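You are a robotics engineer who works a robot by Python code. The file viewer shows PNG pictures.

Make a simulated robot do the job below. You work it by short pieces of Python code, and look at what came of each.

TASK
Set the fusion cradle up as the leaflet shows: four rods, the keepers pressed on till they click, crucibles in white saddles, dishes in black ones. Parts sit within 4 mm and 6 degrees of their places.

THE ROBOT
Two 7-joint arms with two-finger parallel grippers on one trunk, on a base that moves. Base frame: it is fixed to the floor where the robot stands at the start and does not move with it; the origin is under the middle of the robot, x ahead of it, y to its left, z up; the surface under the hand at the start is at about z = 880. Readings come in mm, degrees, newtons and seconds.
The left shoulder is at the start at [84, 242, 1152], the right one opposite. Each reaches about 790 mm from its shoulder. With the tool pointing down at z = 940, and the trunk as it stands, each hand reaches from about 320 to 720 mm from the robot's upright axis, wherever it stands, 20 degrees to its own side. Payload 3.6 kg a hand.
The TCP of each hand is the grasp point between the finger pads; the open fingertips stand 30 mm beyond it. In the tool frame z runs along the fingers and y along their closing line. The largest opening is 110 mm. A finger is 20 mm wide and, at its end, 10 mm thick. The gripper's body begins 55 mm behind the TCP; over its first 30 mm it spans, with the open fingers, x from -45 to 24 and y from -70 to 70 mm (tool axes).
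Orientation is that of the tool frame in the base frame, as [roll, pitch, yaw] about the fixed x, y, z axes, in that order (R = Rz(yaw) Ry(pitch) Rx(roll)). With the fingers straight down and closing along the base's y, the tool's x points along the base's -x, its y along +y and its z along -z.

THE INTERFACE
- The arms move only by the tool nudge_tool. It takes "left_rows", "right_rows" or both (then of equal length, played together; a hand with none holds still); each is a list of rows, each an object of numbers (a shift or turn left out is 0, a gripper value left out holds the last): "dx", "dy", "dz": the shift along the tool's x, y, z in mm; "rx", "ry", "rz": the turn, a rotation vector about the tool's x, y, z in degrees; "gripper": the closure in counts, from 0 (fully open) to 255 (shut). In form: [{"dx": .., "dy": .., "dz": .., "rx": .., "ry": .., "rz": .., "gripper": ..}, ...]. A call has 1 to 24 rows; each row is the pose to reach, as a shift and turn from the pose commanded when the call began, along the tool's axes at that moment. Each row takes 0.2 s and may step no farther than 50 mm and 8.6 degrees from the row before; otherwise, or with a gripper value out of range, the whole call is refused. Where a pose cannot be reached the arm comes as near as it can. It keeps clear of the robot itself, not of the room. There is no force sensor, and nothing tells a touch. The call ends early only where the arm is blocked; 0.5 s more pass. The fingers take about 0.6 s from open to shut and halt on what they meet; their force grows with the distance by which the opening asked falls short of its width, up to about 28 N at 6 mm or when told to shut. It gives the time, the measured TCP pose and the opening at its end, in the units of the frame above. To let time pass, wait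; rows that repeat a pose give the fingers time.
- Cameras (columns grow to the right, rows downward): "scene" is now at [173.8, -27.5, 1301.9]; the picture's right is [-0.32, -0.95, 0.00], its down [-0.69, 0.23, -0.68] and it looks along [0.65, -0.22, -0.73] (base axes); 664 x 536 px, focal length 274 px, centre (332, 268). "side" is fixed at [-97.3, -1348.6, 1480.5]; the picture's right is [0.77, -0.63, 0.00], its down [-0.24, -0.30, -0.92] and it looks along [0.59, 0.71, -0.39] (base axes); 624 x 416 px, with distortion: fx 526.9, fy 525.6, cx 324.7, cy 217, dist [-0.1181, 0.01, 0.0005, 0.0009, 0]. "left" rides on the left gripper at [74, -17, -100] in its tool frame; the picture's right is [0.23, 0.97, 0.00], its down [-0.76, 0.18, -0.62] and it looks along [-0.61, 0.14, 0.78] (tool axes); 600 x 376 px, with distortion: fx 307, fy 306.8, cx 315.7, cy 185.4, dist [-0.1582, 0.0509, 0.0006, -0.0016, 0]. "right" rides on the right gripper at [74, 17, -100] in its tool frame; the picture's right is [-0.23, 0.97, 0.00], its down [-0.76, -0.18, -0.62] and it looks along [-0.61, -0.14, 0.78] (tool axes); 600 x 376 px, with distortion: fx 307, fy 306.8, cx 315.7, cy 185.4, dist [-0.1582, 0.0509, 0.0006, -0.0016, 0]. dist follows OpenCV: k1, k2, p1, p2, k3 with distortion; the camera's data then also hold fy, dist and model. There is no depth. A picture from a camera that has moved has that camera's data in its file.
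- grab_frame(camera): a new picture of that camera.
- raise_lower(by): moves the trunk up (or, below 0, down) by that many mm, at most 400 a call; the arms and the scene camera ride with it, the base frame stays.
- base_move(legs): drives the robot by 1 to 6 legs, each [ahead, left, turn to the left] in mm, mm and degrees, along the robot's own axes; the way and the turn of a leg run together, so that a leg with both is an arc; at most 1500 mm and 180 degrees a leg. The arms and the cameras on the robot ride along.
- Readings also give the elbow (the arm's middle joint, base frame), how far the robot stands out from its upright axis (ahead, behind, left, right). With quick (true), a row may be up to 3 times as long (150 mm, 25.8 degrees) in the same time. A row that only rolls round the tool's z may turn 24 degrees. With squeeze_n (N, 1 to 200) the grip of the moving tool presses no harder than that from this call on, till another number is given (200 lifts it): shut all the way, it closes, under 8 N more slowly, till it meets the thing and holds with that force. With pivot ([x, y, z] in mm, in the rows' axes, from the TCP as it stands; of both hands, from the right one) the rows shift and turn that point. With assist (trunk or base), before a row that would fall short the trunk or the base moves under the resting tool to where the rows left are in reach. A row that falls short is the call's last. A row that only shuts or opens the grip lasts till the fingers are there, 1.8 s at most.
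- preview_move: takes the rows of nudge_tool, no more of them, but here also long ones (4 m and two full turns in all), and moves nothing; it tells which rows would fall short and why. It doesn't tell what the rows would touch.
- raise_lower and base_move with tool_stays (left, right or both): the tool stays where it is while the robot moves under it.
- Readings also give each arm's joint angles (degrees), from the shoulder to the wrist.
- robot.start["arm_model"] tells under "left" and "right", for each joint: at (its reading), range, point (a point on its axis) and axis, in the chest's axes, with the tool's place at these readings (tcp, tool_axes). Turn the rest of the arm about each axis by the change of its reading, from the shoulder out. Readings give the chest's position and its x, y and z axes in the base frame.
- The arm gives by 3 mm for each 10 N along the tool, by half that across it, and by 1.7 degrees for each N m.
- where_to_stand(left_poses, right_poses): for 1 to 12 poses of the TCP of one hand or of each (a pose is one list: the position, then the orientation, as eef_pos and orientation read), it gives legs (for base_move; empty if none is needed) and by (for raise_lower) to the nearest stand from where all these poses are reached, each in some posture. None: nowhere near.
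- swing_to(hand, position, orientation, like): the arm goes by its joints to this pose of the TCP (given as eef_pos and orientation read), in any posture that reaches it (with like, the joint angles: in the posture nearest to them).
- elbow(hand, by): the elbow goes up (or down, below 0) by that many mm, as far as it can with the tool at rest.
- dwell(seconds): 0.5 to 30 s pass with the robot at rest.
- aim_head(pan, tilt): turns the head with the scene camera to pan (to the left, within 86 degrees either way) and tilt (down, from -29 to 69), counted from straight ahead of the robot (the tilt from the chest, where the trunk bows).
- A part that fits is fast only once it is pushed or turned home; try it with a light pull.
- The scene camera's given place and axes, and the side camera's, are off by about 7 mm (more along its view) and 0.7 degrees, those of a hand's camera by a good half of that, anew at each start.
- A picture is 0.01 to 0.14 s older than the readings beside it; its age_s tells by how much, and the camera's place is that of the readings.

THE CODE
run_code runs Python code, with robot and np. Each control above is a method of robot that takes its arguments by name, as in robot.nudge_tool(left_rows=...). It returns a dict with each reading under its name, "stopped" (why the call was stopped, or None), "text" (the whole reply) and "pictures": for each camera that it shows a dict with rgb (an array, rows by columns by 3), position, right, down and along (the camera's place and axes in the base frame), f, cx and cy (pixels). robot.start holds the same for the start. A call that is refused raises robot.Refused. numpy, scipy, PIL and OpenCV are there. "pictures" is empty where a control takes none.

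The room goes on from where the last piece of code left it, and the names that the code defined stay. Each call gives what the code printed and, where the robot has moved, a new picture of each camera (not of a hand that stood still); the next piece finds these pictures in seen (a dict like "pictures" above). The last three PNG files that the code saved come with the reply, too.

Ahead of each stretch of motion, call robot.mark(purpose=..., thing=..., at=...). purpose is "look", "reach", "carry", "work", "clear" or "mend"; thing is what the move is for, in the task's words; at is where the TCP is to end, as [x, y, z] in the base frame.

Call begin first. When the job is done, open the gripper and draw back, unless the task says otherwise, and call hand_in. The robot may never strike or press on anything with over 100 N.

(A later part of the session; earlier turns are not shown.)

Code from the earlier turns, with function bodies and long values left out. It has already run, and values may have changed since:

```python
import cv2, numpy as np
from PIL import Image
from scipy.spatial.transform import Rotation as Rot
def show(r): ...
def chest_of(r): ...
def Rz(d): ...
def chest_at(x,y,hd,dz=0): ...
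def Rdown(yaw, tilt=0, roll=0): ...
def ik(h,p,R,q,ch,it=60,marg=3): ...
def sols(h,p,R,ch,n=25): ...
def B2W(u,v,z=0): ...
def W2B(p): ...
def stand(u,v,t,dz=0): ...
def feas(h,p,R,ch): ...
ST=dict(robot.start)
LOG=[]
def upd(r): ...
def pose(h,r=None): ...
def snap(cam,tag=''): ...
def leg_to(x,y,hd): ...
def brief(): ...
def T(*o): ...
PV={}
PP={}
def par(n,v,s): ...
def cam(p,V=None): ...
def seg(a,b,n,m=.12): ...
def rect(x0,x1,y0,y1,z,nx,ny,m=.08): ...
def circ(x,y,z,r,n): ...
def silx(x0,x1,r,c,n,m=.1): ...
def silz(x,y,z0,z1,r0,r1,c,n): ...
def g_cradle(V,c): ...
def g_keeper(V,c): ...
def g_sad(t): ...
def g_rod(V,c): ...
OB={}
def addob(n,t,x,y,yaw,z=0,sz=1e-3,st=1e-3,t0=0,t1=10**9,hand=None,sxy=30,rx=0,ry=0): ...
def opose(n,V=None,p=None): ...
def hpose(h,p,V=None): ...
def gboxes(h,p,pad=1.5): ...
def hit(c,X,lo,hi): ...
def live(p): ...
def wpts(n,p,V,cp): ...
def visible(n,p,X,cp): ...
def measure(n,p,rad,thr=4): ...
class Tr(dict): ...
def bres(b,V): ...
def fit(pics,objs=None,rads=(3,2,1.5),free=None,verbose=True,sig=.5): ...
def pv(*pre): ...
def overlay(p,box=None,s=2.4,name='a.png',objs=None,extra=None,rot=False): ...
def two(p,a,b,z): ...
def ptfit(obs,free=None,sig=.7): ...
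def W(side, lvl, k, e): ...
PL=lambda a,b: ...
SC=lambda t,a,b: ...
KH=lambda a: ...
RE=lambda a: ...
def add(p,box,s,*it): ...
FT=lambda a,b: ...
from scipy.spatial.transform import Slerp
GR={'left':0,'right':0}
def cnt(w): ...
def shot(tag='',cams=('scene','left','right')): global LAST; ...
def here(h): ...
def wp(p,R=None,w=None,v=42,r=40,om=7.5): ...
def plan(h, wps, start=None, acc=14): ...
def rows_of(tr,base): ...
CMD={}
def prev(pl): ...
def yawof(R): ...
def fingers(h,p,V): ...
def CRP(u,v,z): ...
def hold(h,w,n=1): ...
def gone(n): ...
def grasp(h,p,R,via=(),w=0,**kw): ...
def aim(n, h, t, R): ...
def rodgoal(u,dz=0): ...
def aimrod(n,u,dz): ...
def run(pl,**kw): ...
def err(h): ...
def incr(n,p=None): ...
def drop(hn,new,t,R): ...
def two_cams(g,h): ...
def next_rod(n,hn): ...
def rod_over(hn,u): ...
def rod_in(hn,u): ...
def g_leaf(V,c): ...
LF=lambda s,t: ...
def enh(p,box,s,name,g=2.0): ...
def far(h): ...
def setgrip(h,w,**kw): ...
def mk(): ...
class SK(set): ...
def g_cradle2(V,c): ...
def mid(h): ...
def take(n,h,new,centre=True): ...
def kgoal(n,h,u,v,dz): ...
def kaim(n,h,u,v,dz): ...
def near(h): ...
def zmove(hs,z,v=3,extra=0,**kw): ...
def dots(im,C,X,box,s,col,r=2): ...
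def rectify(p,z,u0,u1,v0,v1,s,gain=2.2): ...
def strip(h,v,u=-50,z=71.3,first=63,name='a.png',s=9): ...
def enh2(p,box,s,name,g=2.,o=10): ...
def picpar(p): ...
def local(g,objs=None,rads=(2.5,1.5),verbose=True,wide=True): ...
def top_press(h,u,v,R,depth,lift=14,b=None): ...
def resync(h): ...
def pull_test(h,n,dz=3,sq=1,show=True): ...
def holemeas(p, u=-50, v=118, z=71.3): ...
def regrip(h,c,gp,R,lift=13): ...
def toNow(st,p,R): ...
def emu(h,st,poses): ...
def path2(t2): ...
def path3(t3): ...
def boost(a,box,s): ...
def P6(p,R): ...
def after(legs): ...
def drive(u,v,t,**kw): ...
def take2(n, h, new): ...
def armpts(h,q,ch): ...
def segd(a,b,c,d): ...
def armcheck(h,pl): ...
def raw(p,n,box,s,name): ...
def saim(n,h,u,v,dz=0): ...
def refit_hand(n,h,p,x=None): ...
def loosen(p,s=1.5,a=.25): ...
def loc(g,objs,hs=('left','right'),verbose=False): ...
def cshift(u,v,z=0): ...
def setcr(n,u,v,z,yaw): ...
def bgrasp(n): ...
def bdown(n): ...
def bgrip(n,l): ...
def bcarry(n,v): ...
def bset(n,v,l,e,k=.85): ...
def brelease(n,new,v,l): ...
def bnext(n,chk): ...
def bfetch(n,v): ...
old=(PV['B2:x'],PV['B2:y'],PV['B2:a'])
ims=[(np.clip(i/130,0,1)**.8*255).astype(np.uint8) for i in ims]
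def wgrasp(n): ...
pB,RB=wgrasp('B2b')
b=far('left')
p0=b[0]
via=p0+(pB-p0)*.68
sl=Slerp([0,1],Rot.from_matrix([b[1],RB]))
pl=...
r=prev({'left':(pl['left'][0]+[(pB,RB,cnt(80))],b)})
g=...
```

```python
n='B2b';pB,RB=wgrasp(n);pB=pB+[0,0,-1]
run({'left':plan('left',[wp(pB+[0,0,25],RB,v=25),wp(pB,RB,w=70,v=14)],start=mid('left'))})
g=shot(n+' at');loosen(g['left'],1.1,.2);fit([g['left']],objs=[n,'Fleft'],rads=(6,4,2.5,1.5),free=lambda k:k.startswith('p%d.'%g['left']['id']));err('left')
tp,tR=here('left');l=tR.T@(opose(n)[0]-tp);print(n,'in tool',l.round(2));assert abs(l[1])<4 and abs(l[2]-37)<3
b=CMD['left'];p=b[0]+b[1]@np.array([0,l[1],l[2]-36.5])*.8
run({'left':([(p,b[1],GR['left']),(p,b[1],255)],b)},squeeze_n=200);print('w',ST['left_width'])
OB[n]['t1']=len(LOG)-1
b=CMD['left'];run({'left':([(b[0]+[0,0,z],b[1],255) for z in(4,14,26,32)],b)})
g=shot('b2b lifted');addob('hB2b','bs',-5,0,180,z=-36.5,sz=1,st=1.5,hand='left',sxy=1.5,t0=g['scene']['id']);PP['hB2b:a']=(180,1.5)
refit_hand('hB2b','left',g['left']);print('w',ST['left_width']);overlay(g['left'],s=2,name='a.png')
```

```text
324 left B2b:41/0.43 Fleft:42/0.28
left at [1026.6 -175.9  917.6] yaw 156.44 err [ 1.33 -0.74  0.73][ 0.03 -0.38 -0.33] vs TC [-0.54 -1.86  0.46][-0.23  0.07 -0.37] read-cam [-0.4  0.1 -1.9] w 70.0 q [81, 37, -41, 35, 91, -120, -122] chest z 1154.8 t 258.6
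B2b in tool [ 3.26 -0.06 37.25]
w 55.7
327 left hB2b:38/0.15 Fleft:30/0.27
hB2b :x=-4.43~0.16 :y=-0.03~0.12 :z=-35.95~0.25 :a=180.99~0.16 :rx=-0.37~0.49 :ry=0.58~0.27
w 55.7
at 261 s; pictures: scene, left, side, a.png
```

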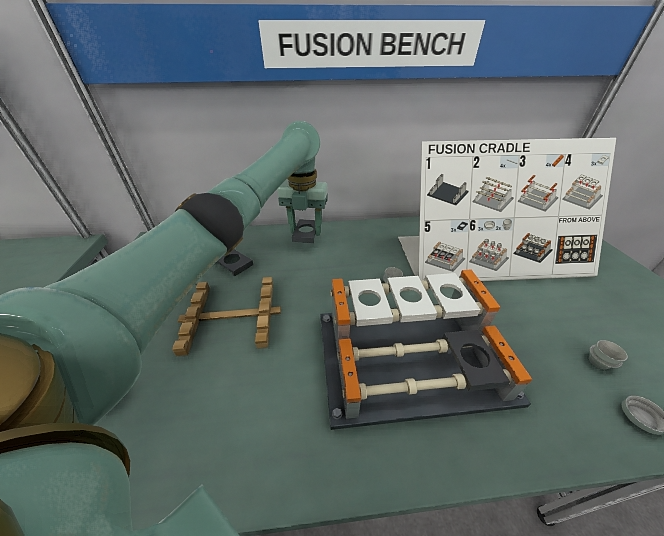

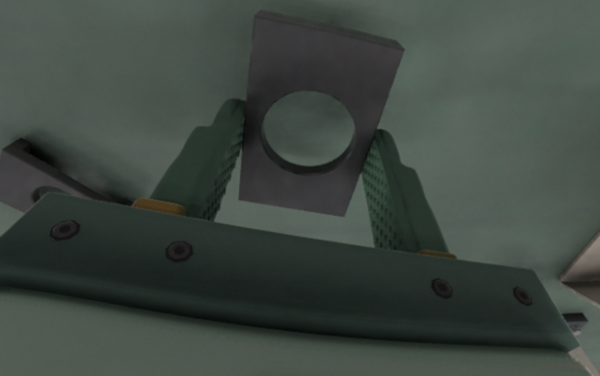

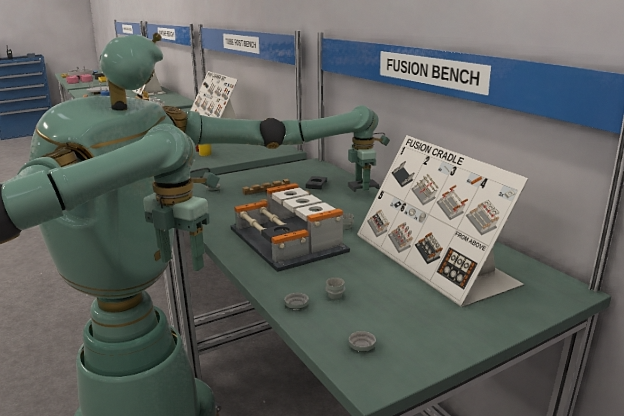

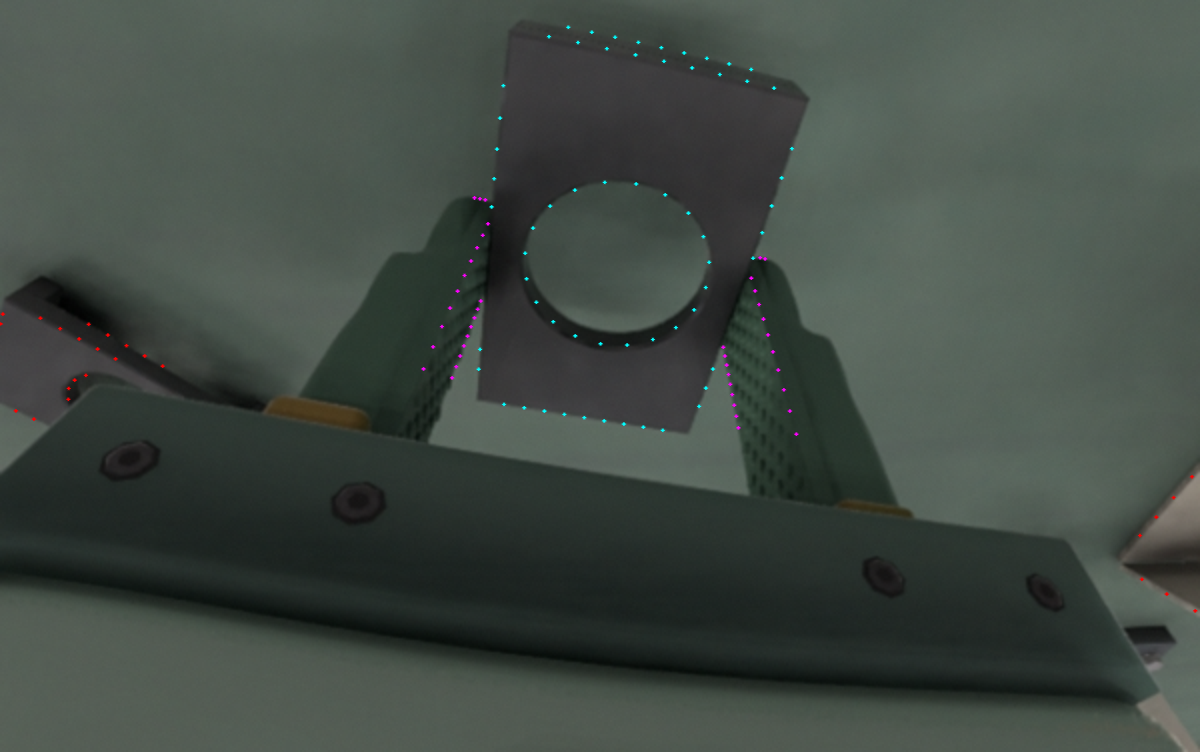

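```python
t,R=saim('hB2b','left',-50,-.3);robot.mark(purpose='carry',thing='black saddle',at=t.tolist());print(yawof(R))
b=far('left');pl={'left':plan('left',[wp(b[0]+[-40,-8,100],v=38,r=70),wp(t+[0,0,88],R,r=30),wp(t+[0,0,24],R,v=24)],start=b)};r=prev(pl);assert 'every row' in r['text']
run(pl)
g=shot('b2b over');print('w',ST['left_width']);loc(g,['hB2b'],['left'],True);pv('hB2b');l,e=incr('hB2b');err('left');overlay(g['left'],s=2,name='a.png')
```

```text
170.32065102201906
rows {'left': 17} | every row is in reach
w 55.7
329 scene cr:115/0.25 B1:10/0.04 R1:42/0.20 R2:32/0.20 R3:15/0.58 R4:14/0.35 KL:63/0.18 KR3:35/0.15 KLH:63/0.24 WM:28/0.23 WL:79/0.20 BR:34/0.24 hB2b:27/0.22
330 left cr:18/0.42 R1:15/0.31 R2:28/0.26 KL:51/0.26 KR3:59/0.12 WR:9/0.03 BR:33/0.35 hB2b:30/0.21 Fleft:32/0.17
hB2b :x=-4.63~0.12 :y=-0.09~0.11 :z=-35.72~0.24 :a=180.95~0.15 :rx=-0.21~0.50 :ry=0.49~0.37
hB2b in cradle u,v,z [-50.36  -0.11  74.65] rx,ry,yaw [ 0.15 -0.09 -0.16]
left at [ 586.5 -277.9  990.6] yaw 170.20 err [-0.52  0.24 -1.29][-0.01  0.01 -0.12] vs TC [-1.52 -0.71 -1.59][-0.01  0.01 -0.12] read-cam [ 0.8 -1.2 -0.4] w 55.7 q [98, 28, -82, 113, 132, -121, -11] chest z 1151.2 t 264.8
at 265 s; pictures: scene, left, side, a.png
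```

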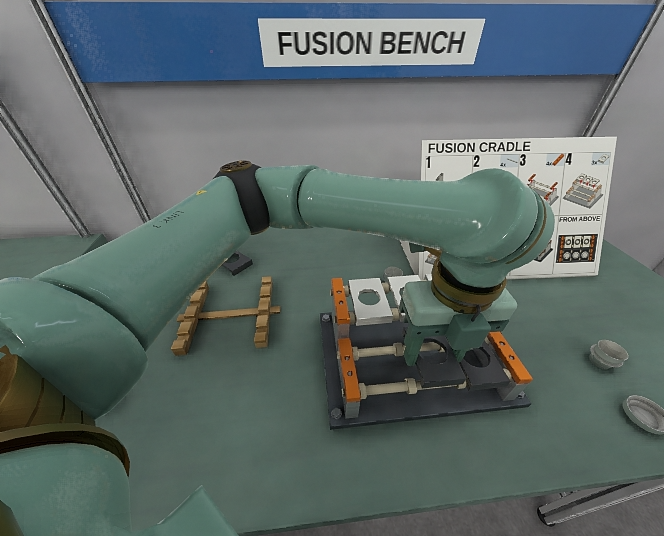

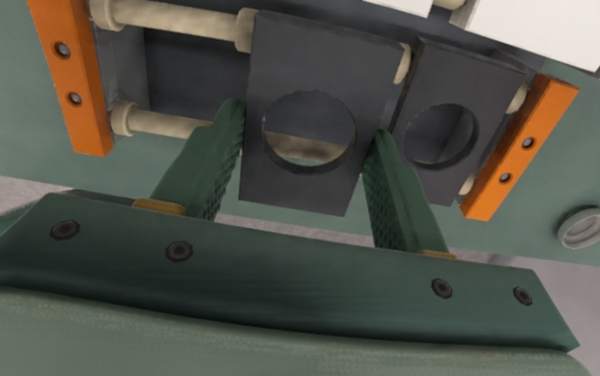

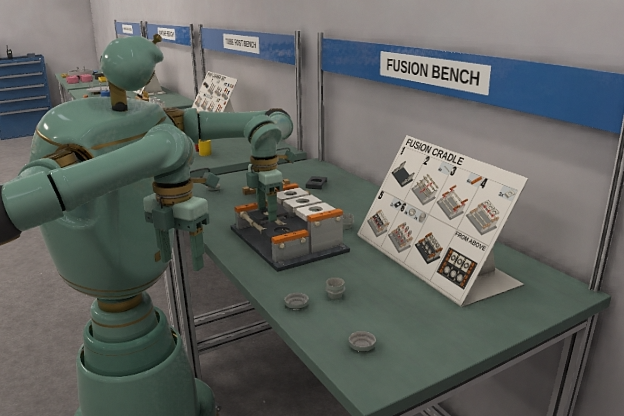

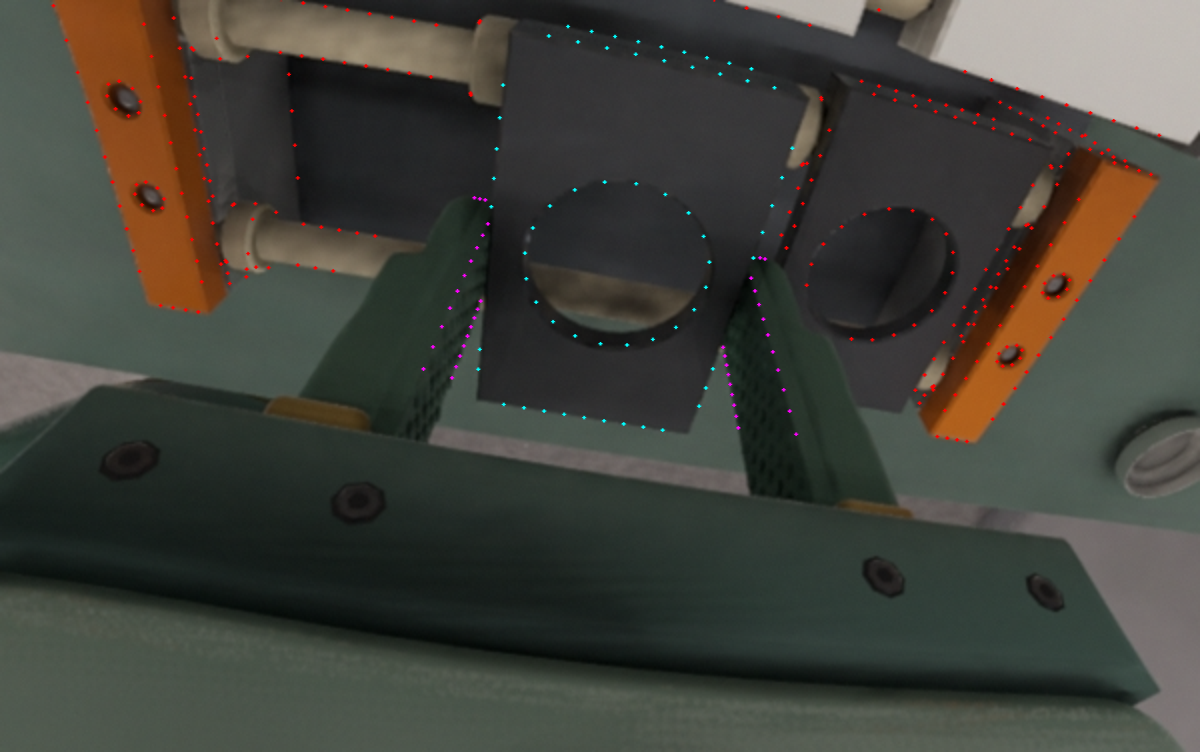

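```python
g,l,e=bset('B2b',-.3,l,e);overlay(g['left'],s=2,name='a.png');loc(g,['BR'],['left']);incr('BR')
```

```text
hB2b in cradle u,v,z [-49.03  -0.92  53.03] rx,ry,yaw [ 0.04 -0.25 -0.06]
left at [ 587.7 -278.8  969.1] yaw 170.30 err [ 0.39 -0.36  0.02][-0.1  -0.09 -0.13] vs TC [-0.61 -1.31 -0.28][-0.1  -0.09 -0.13] read-cam [ 1.2 -0.6  0.6] w 55.7 q [95, 29, -82, 113, 128, -120, -12] chest z 1151.1 t 266.1
BR in cradle u,v,z [-49.56 -71.06  51.27] rx,ry,yaw [ 0.55  0.2  -0.11]
at 266 s; pictures: scene, left, side, a.png
```

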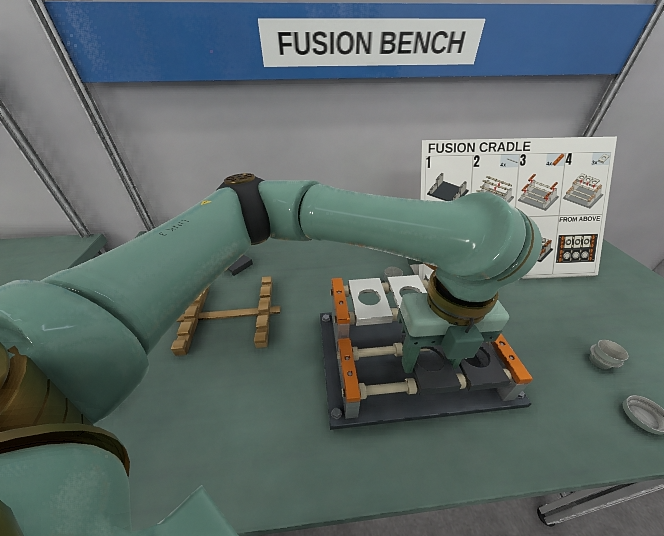

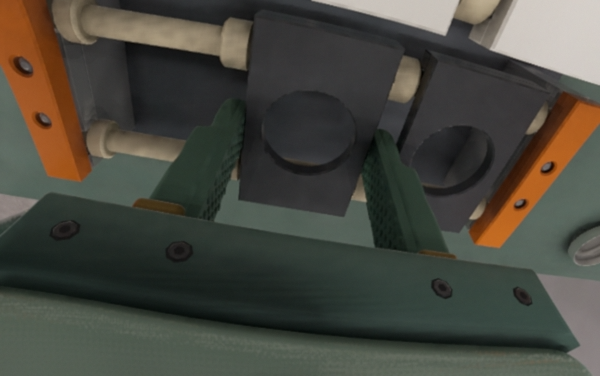

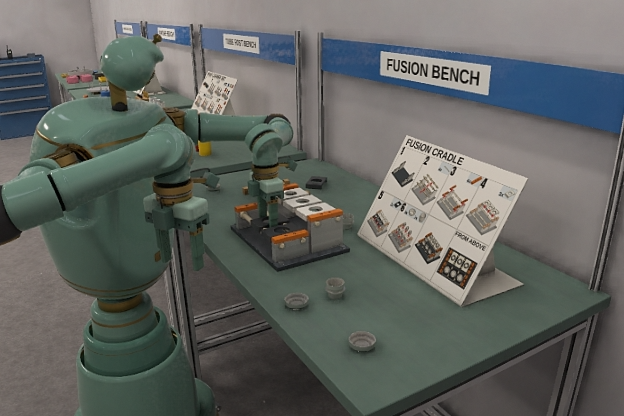

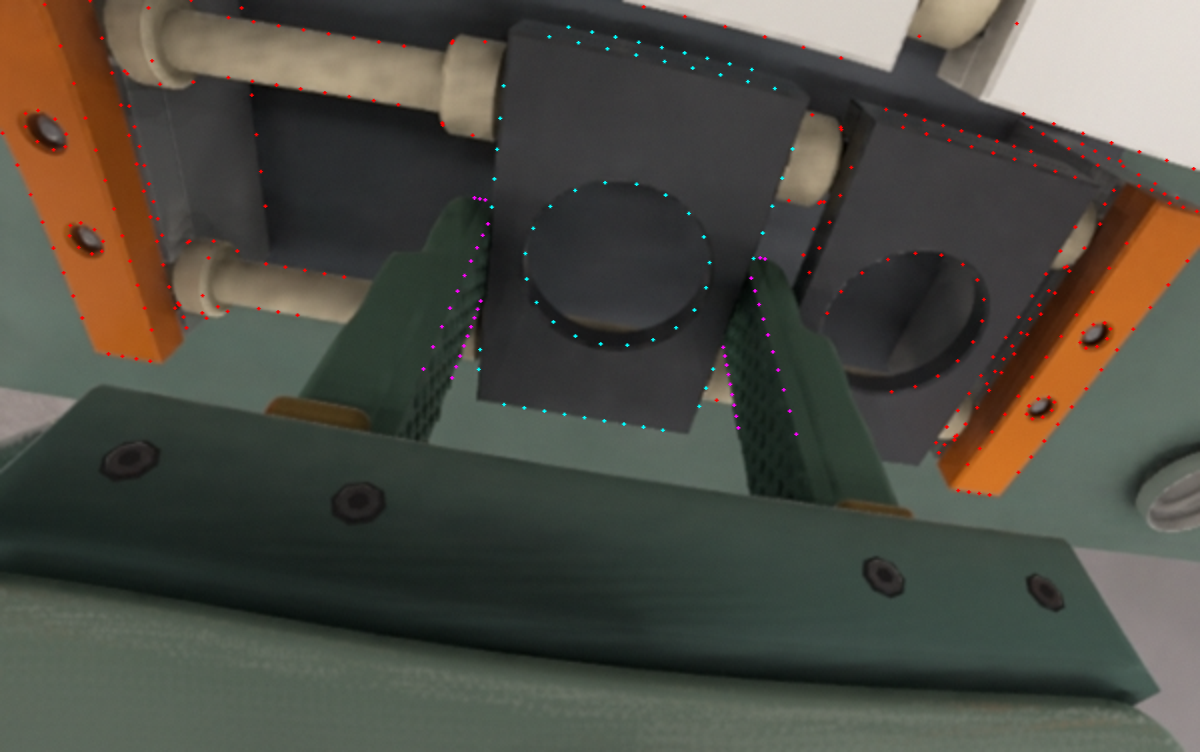

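```python
b=CMD['left'];p=b[0]+cshift(-.7,.8,-1.3)
robot.mark(purpose='clear',thing='black saddle',at=(p+[0,0,80]).tolist())
run({'left':([(p,b[1],255),(p,b[1],255),(p,b[1],cnt(61))],b)});drop('hB2b','BM',CRP(-49.8,-.4,51.7),Rz(PV['cr:a']));print(ST['left_width'])
n='B1';pB,RB=bgrasp(n);robot.mark(purpose='reach',thing='black saddle',at=pB.tolist());b=CMD['left'];p0=b[0]
via=p0+(pB-p0)*.68;via[2]=1040;sl=Slerp([0,1],Rot.from_matrix([b[1],RB]));print(yawof(sl(.5).as_matrix()))
pl={'left':plan('left',[wp(b[0]+[0,0,78],v=30,r=30),wp(via,sl(.72).as_matrix(),r=90,w=50,om=8.2),wp(pB+[0,0,75],RB,w=44,om=8.2)],start=b)}
r=prev(pl);assert 'every row' in r['text'];run(pl)
g=shot(n+' pre');loc(g,[n,'BM','BR'],['left'],True);pv(n);incr('BM');incr('BR');err('left');overlay(g['left'],s=2,name='a.png');overlay(g['scene'],box=(320,260,560,440),s=5,name='b.png',objs=['BM'])
```

```text
60.8
-121.08903605016758
rows {'left': 22} | every row is in reach
335 scene cr:141/0.27 B1:74/0.09 R1:43/0.16 R2:41/0.15 R3:19/0.42 R4:16/0.73 KL:64/0.23 KR3:64/0.13 KRH:64/0.12 KLH:64/0.20 WM:73/0.12 WL:79/0.17 WR:76/0.12 BR:76/0.18 BM:58/0.25
336 left B1:38/0.19 Fleft:52/0.21
B1 :x=989.54~0.55 :y=18.62~0.41 :a=36.96~0.41
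BM in cradle u,v,z [-50.28  -0.27  51.77] rx,ry,yaw [ 0.07 -0.27  0.5 ]
BR in cradle u,v,z [-49.81 -71.9   51.84] rx,ry,yaw [ 0.35 -0.22 -0.56]
left at [9.642e+02 5.000e-01 9.916e+02] yaw -52.43 err [-0.6  0.1  0.8][-0.03  0.13  0.18] vs TC [-1.6  -0.85  0.5 ][-0.03  0.13  0.18] read-cam [ 0.8  0.4 -1. ] w 43.8 q [110, 83, -95, 88, 130, -116, 43] chest z 1152.2 t 272.1
at 272 s; pictures: scene, left, side, a.png, b.png
```

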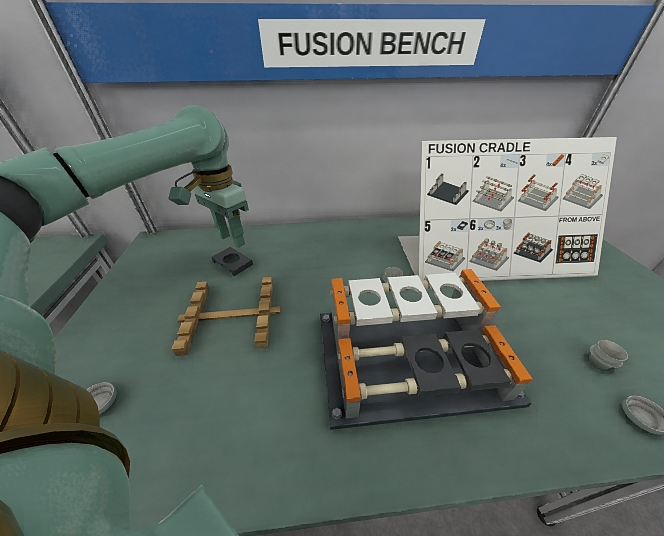

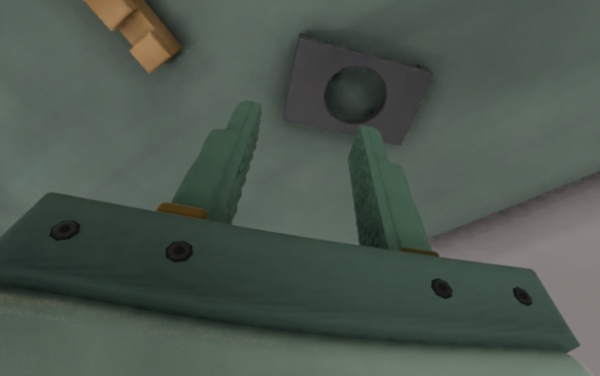

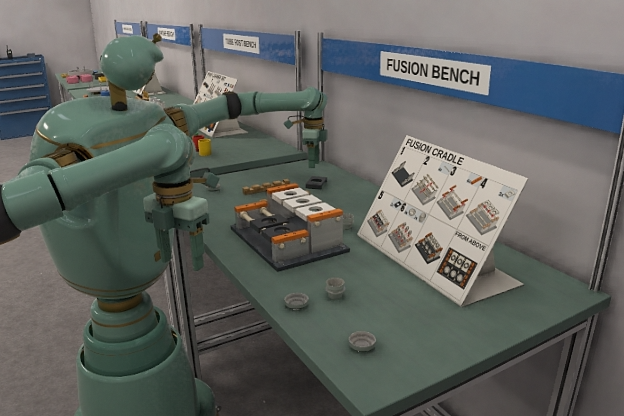

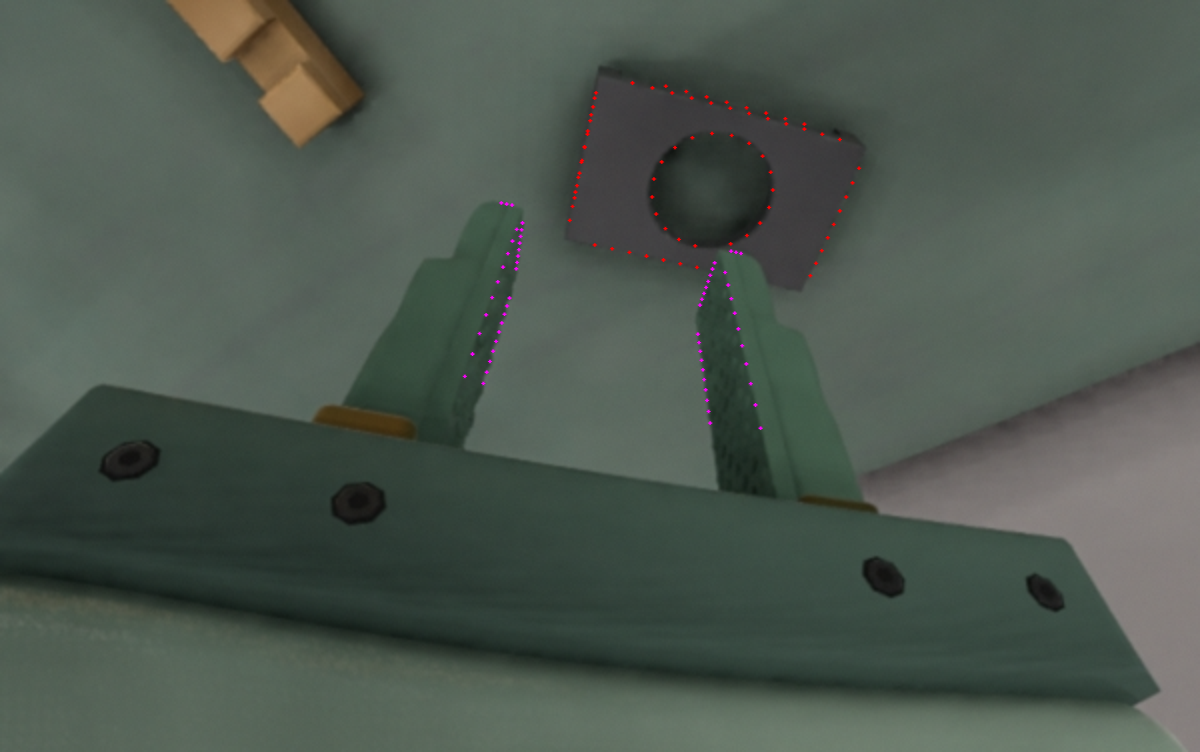

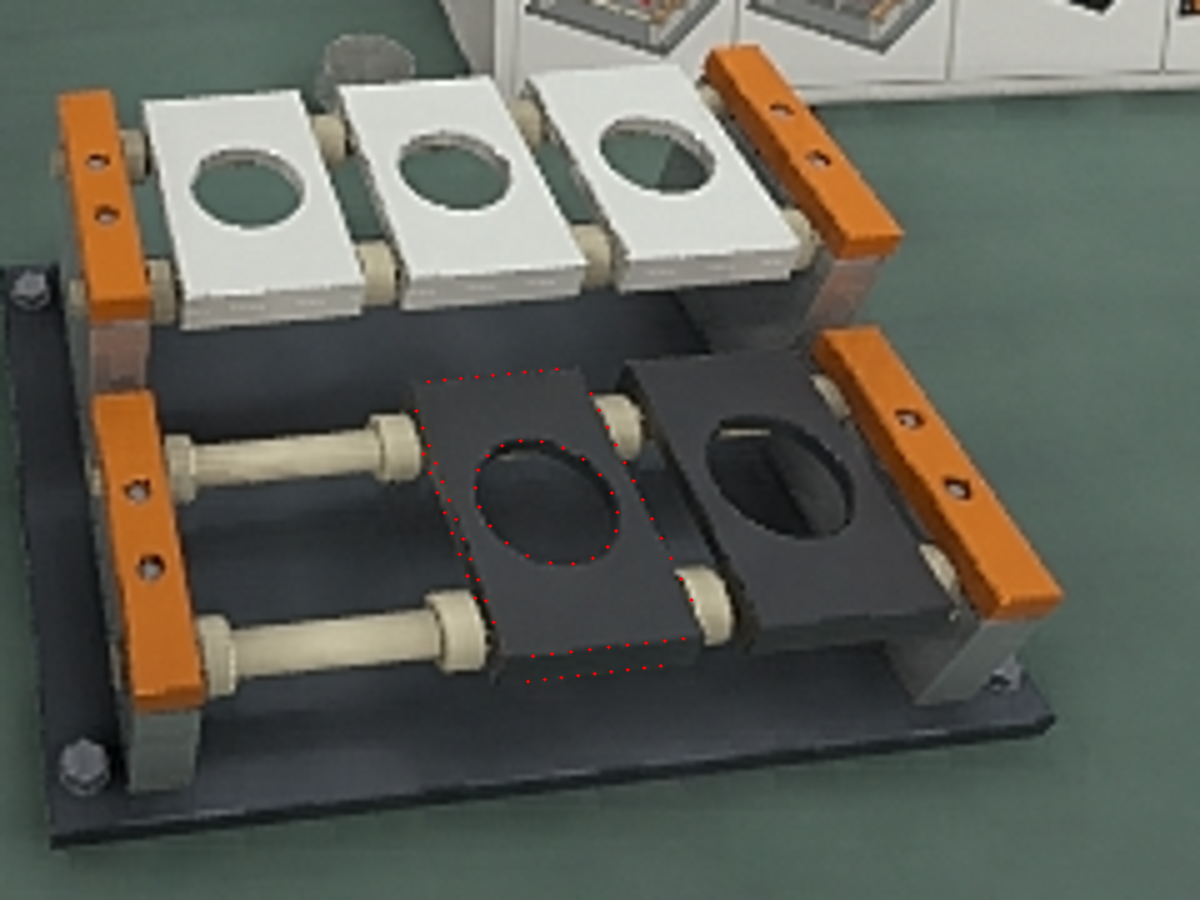

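```python
g,l=bdown('B1');assert abs(l[0])<3.5 and abs(l[1]-30.65)<4 and abs(l[2]-35.5)<3.5
l=l-[0,0,.6];g=bgrip('B1',l);assert 24.5<ST['left_width']<27
b=CMD['left'];run({'left':([(b[0]+[0,0,z],b[1],255) for z in(3,10,20,26)],b)})
g=shot('b1 lifted');refit_hand('hB1','left',g['left']);print('w',ST['left_width']);overlay(g['left'],s=2,name='a.png')
```

```text
339 left B1:37/0.29 Fleft:56/0.28
left at [9.656e+02 5.000e-01 9.159e+02] yaw -53.47 err [0.54 0.35 0.04][ 0.1   0.   -0.43] vs TC [-0.92 -0.58  0.14][ 0.07  0.13 -0.24] read-cam [-0.6  0.8 -0.2] w 40.6 q [100, 83, -98, 87, 120, -98, 34] chest z 1152.2 t 273.8
B1 in tool [ 0.22 29.97 35.57]
342 left hB1:31/0.21 Fleft:32/0.54
hB1 :x=0.50~0.34 :y=31.45~0.23 :z=-35.79~0.44 :a=90.45~0.31 :rx=-0.62~0.50 :ry=0.18~0.50
w 25.4
345 left hB1:27/0.13 Fleft:27/0.42
hB1 :x=0.39~0.23 :y=31.23~0.15 :z=-35.57~0.28 :a=90.58~0.29 :rx=-0.32~0.42 :ry=-0.17~0.37
w 25.4
at 276 s; pictures: scene, left, side, a.png
```

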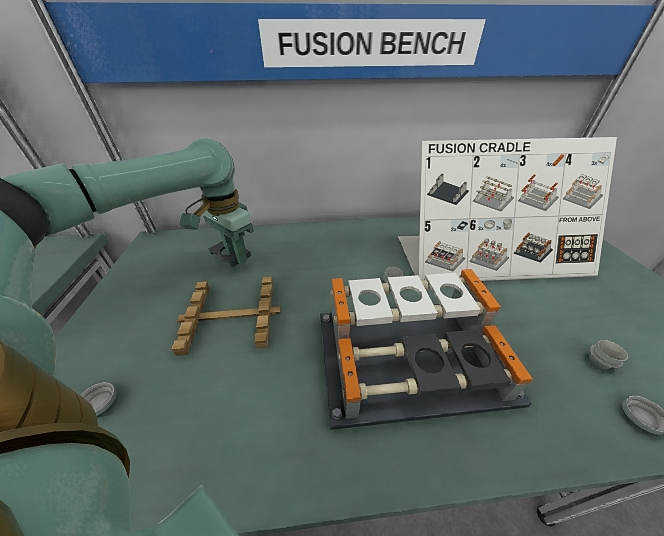

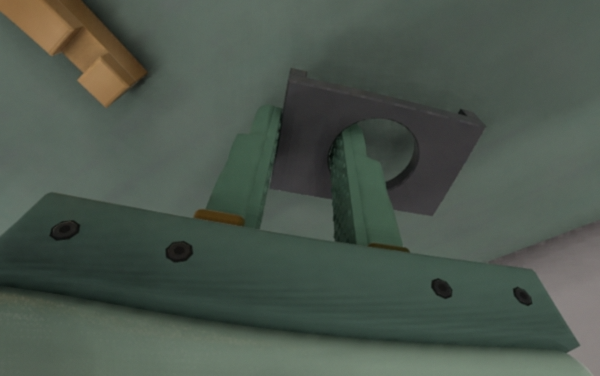

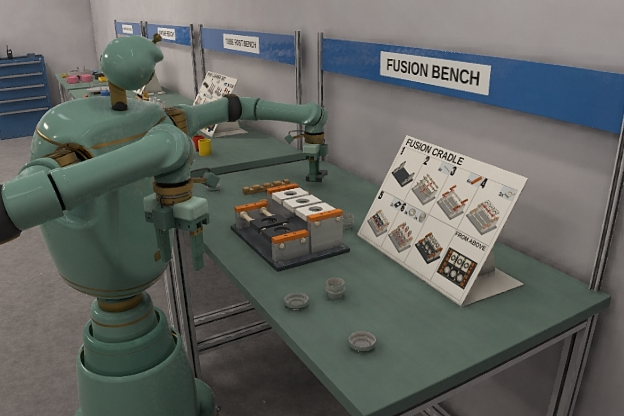

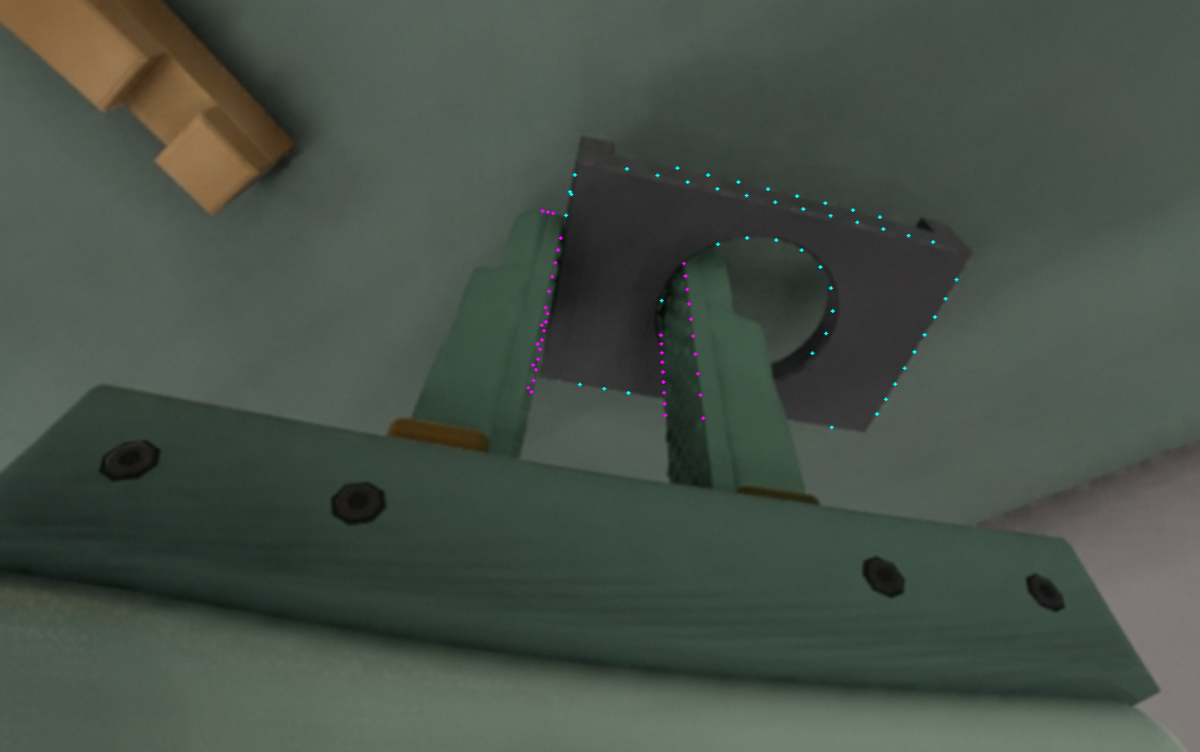

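```python
t,R=saim('hB1','left',-50,69.3);robot.mark(purpose='carry',thing='black saddle',at=t.tolist());print(yawof(R))
b=far('left');pl={'left':plan('left',[wp(b[0]+[-45,-25,105],v=36,r=70),wp(t+[0,0,88],R,r=30,v=38),wp(t+[0,0,22],R,v=24)],start=b)};r=prev(pl);assert 'every row' in r['text']
print([(np.round(Rz(-PV['cr:a'])@(p-CRP(0,0,0)))).astype(int).tolist() for p,_,_ in pl['left'][0]])
run(pl)
g=shot('b1 over');print('w',ST['left_width']);loc(g,['hB1'],['left'],True);pv('hB1');l,e=incr('hB1');err('left');overlay(g['left'],s=2,name='a.png')
```

```text
-99.26681907269086
rows {'left': 18} | every row is in reach
[[273, 329, 71], [265, 322, 92], [252, 312, 122], [233, 298, 147], [206, 279, 163], [177, 257, 168], [147, 235, 169], [117, 214, 170], [87, 192, 171], [58, 170, 171], [28, 149, 172], [-2, 127, 173], [-32, 105, 174], [-61, 84, 175], [-79, 72, 162], [-81, 70, 139], [-81, 70, 118], [-81, 70, 109]]
w 25.4
347 scene cr:99/0.21 R1:20/0.13 KL:32/0.22 KR3:64/0.14 KRH:14/0.10 BR:45/0.26 BM:10/0.27 hB1:9/0.33
348 left cr:24/0.19 R1:6/1.00 R2:7/0.75 R3:10/0.52 R4:3/0.62 KL:44/0.28 KLH:14/0.21 WM:11/0.60 WL:57/0.27 hB1:27/0.14 Fleft:25/0.46
hB1 :x=0.51~0.25 :y=31.17~0.20 :z=-35.31~0.35 :a=90.45~0.28 :rx=-0.44~0.66 :ry=0.18~0.55
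hB1 in cradle u,v,z [-49.5   68.85  74.22] rx,ry,yaw [0.03 0.67 0.07]
left at [ 572.3 -205.3  990.1] yaw -99.07 err [ 0.67 -0.63  0.43][0.19 0.29 0.2 ] vs TC [-0.33 -1.58  0.13][0.19 0.29 0.2 ] read-cam [ 1.2  0.7 -0.9] w 25.4 q [108, 37, -92, 129, 130, -107, 80] chest z 1156.6 t 279.5
at 280 s; pictures: scene, left, side, a.png
```

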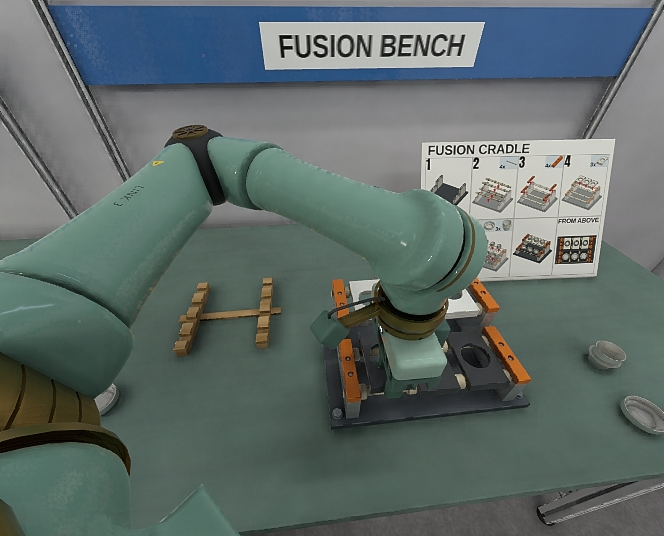

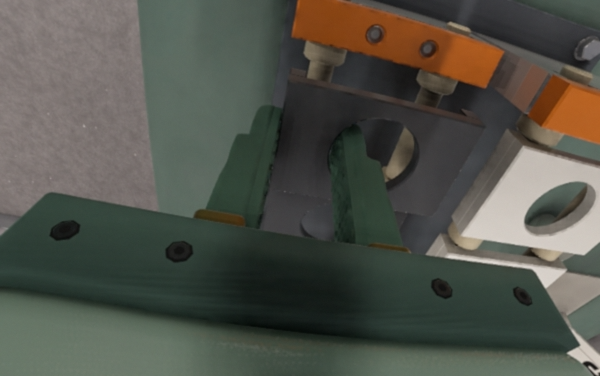

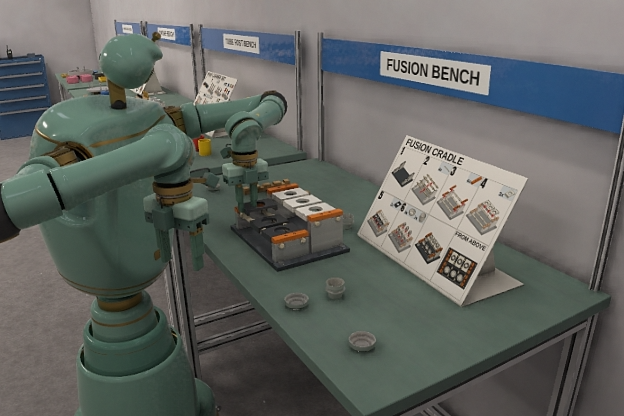

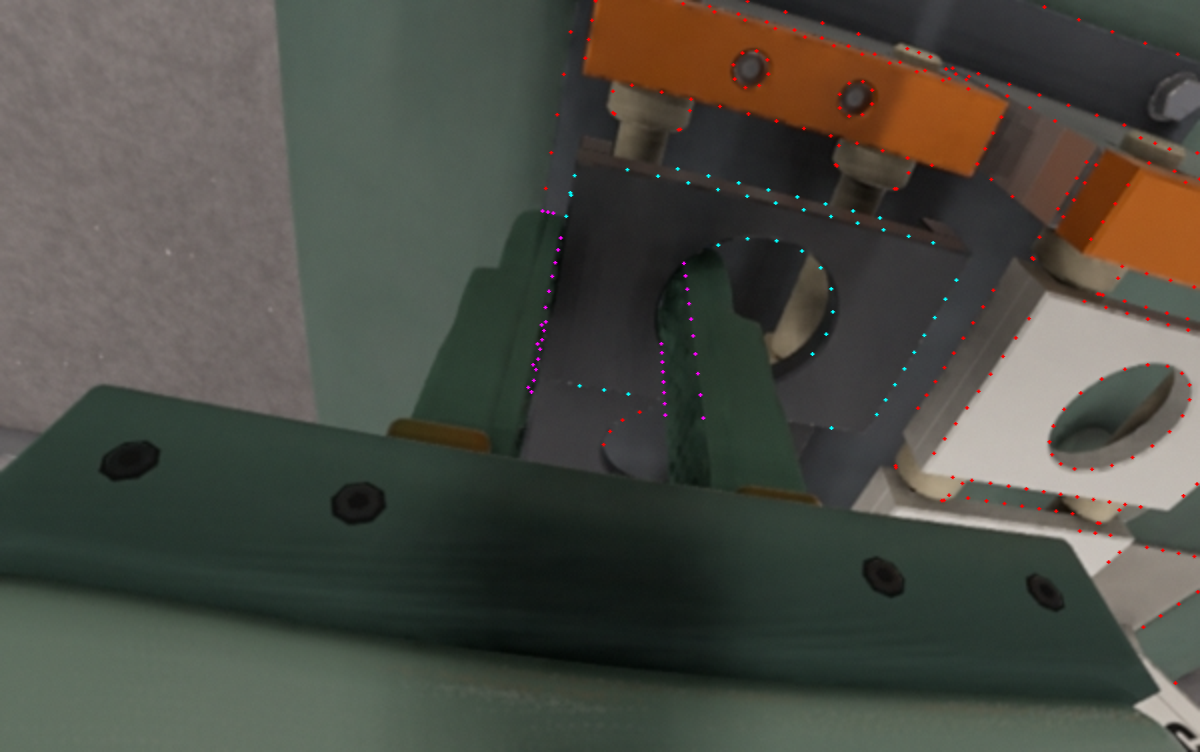

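```python
g,l,e=bset('B1',69.7,l+[.4,0,.3],e);overlay(g['left'],s=2,name='a.png')
```

```text
hB1 in cradle u,v,z [-50.45  69.86  51.62] rx,ry,yaw [ 0.08 -0.13  0.21]
left at [ 571.2 -204.1  967.6] yaw -99.01 err [ 0.19 -0.27  0.66][0.15 0.23 0.31] vs TC [-0.81 -1.22  0.36][0.15 0.23 0.31] read-cam [-0.2 -0.5 -0.2] w 25.4 q [104, 37, -94, 130, 126, -105, 80] chest z 1156.6 t 280.9
at 281 s; pictures: scene, left, side, a.png
```

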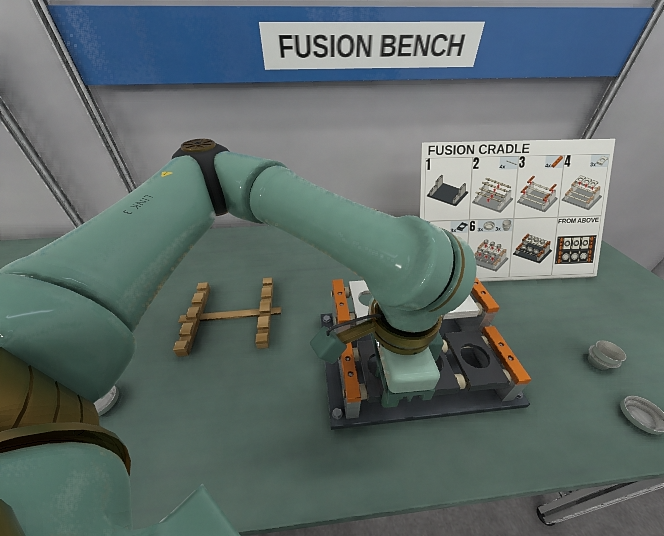

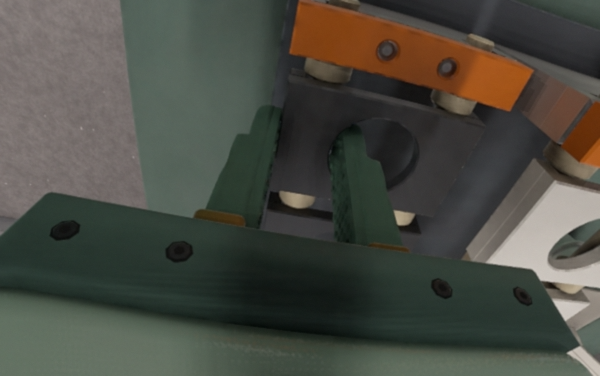

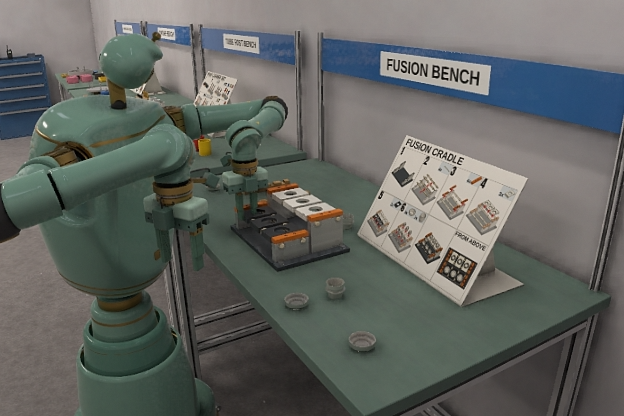

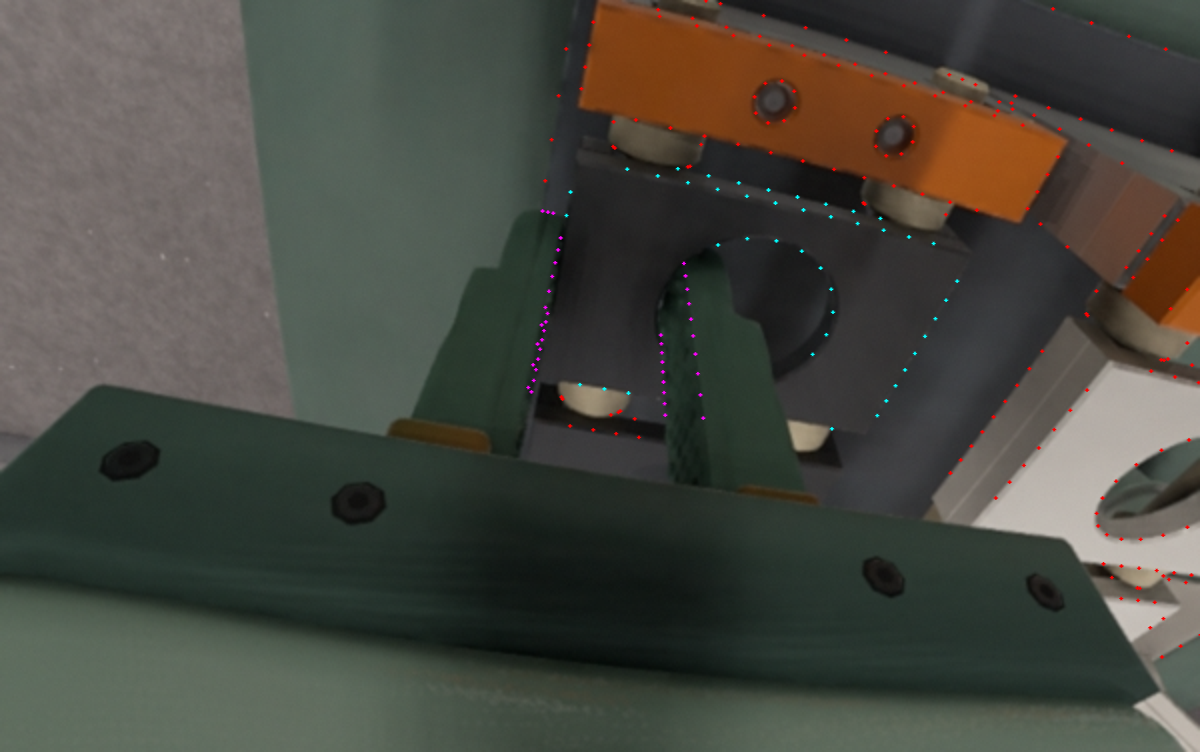

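```python
def zoom(i,cx,cy,r,S=480,gain=None):
    a=np.array(Image.fromarray(LOG[i]['rgb']).crop((cx-r,cy-r,cx+r,cy+r)).resize((S,S),Image.BICUBIC)).astype(float);lo,hi=np.percentile(a,[.5,99.8]);return (np.clip((a-lo)/(hi-lo),0,1)*255).astype(np.uint8)
T=[zoom(231,290,180,32),zoom(234,289,208,36),zoom(247,335,211,34),zoom(271,512,75,42),zoom(274,137,90,45),zoom(277,70,143,62)]
Image.fromarray(np.vstack([np.hstack(T[:3]),np.hstack(T[3:])])).save('a.png')
ps=[q for q in LOG if q['cam']=='side'][-1];i=ps['id']
Image.fromarray(np.hstack([zoom(i,335,288,16),zoom(i,297,301,18),zoom(i,362,341,20)])).save('b.png')
```

```text
at 281 s; pictures: a.png, b.png
```

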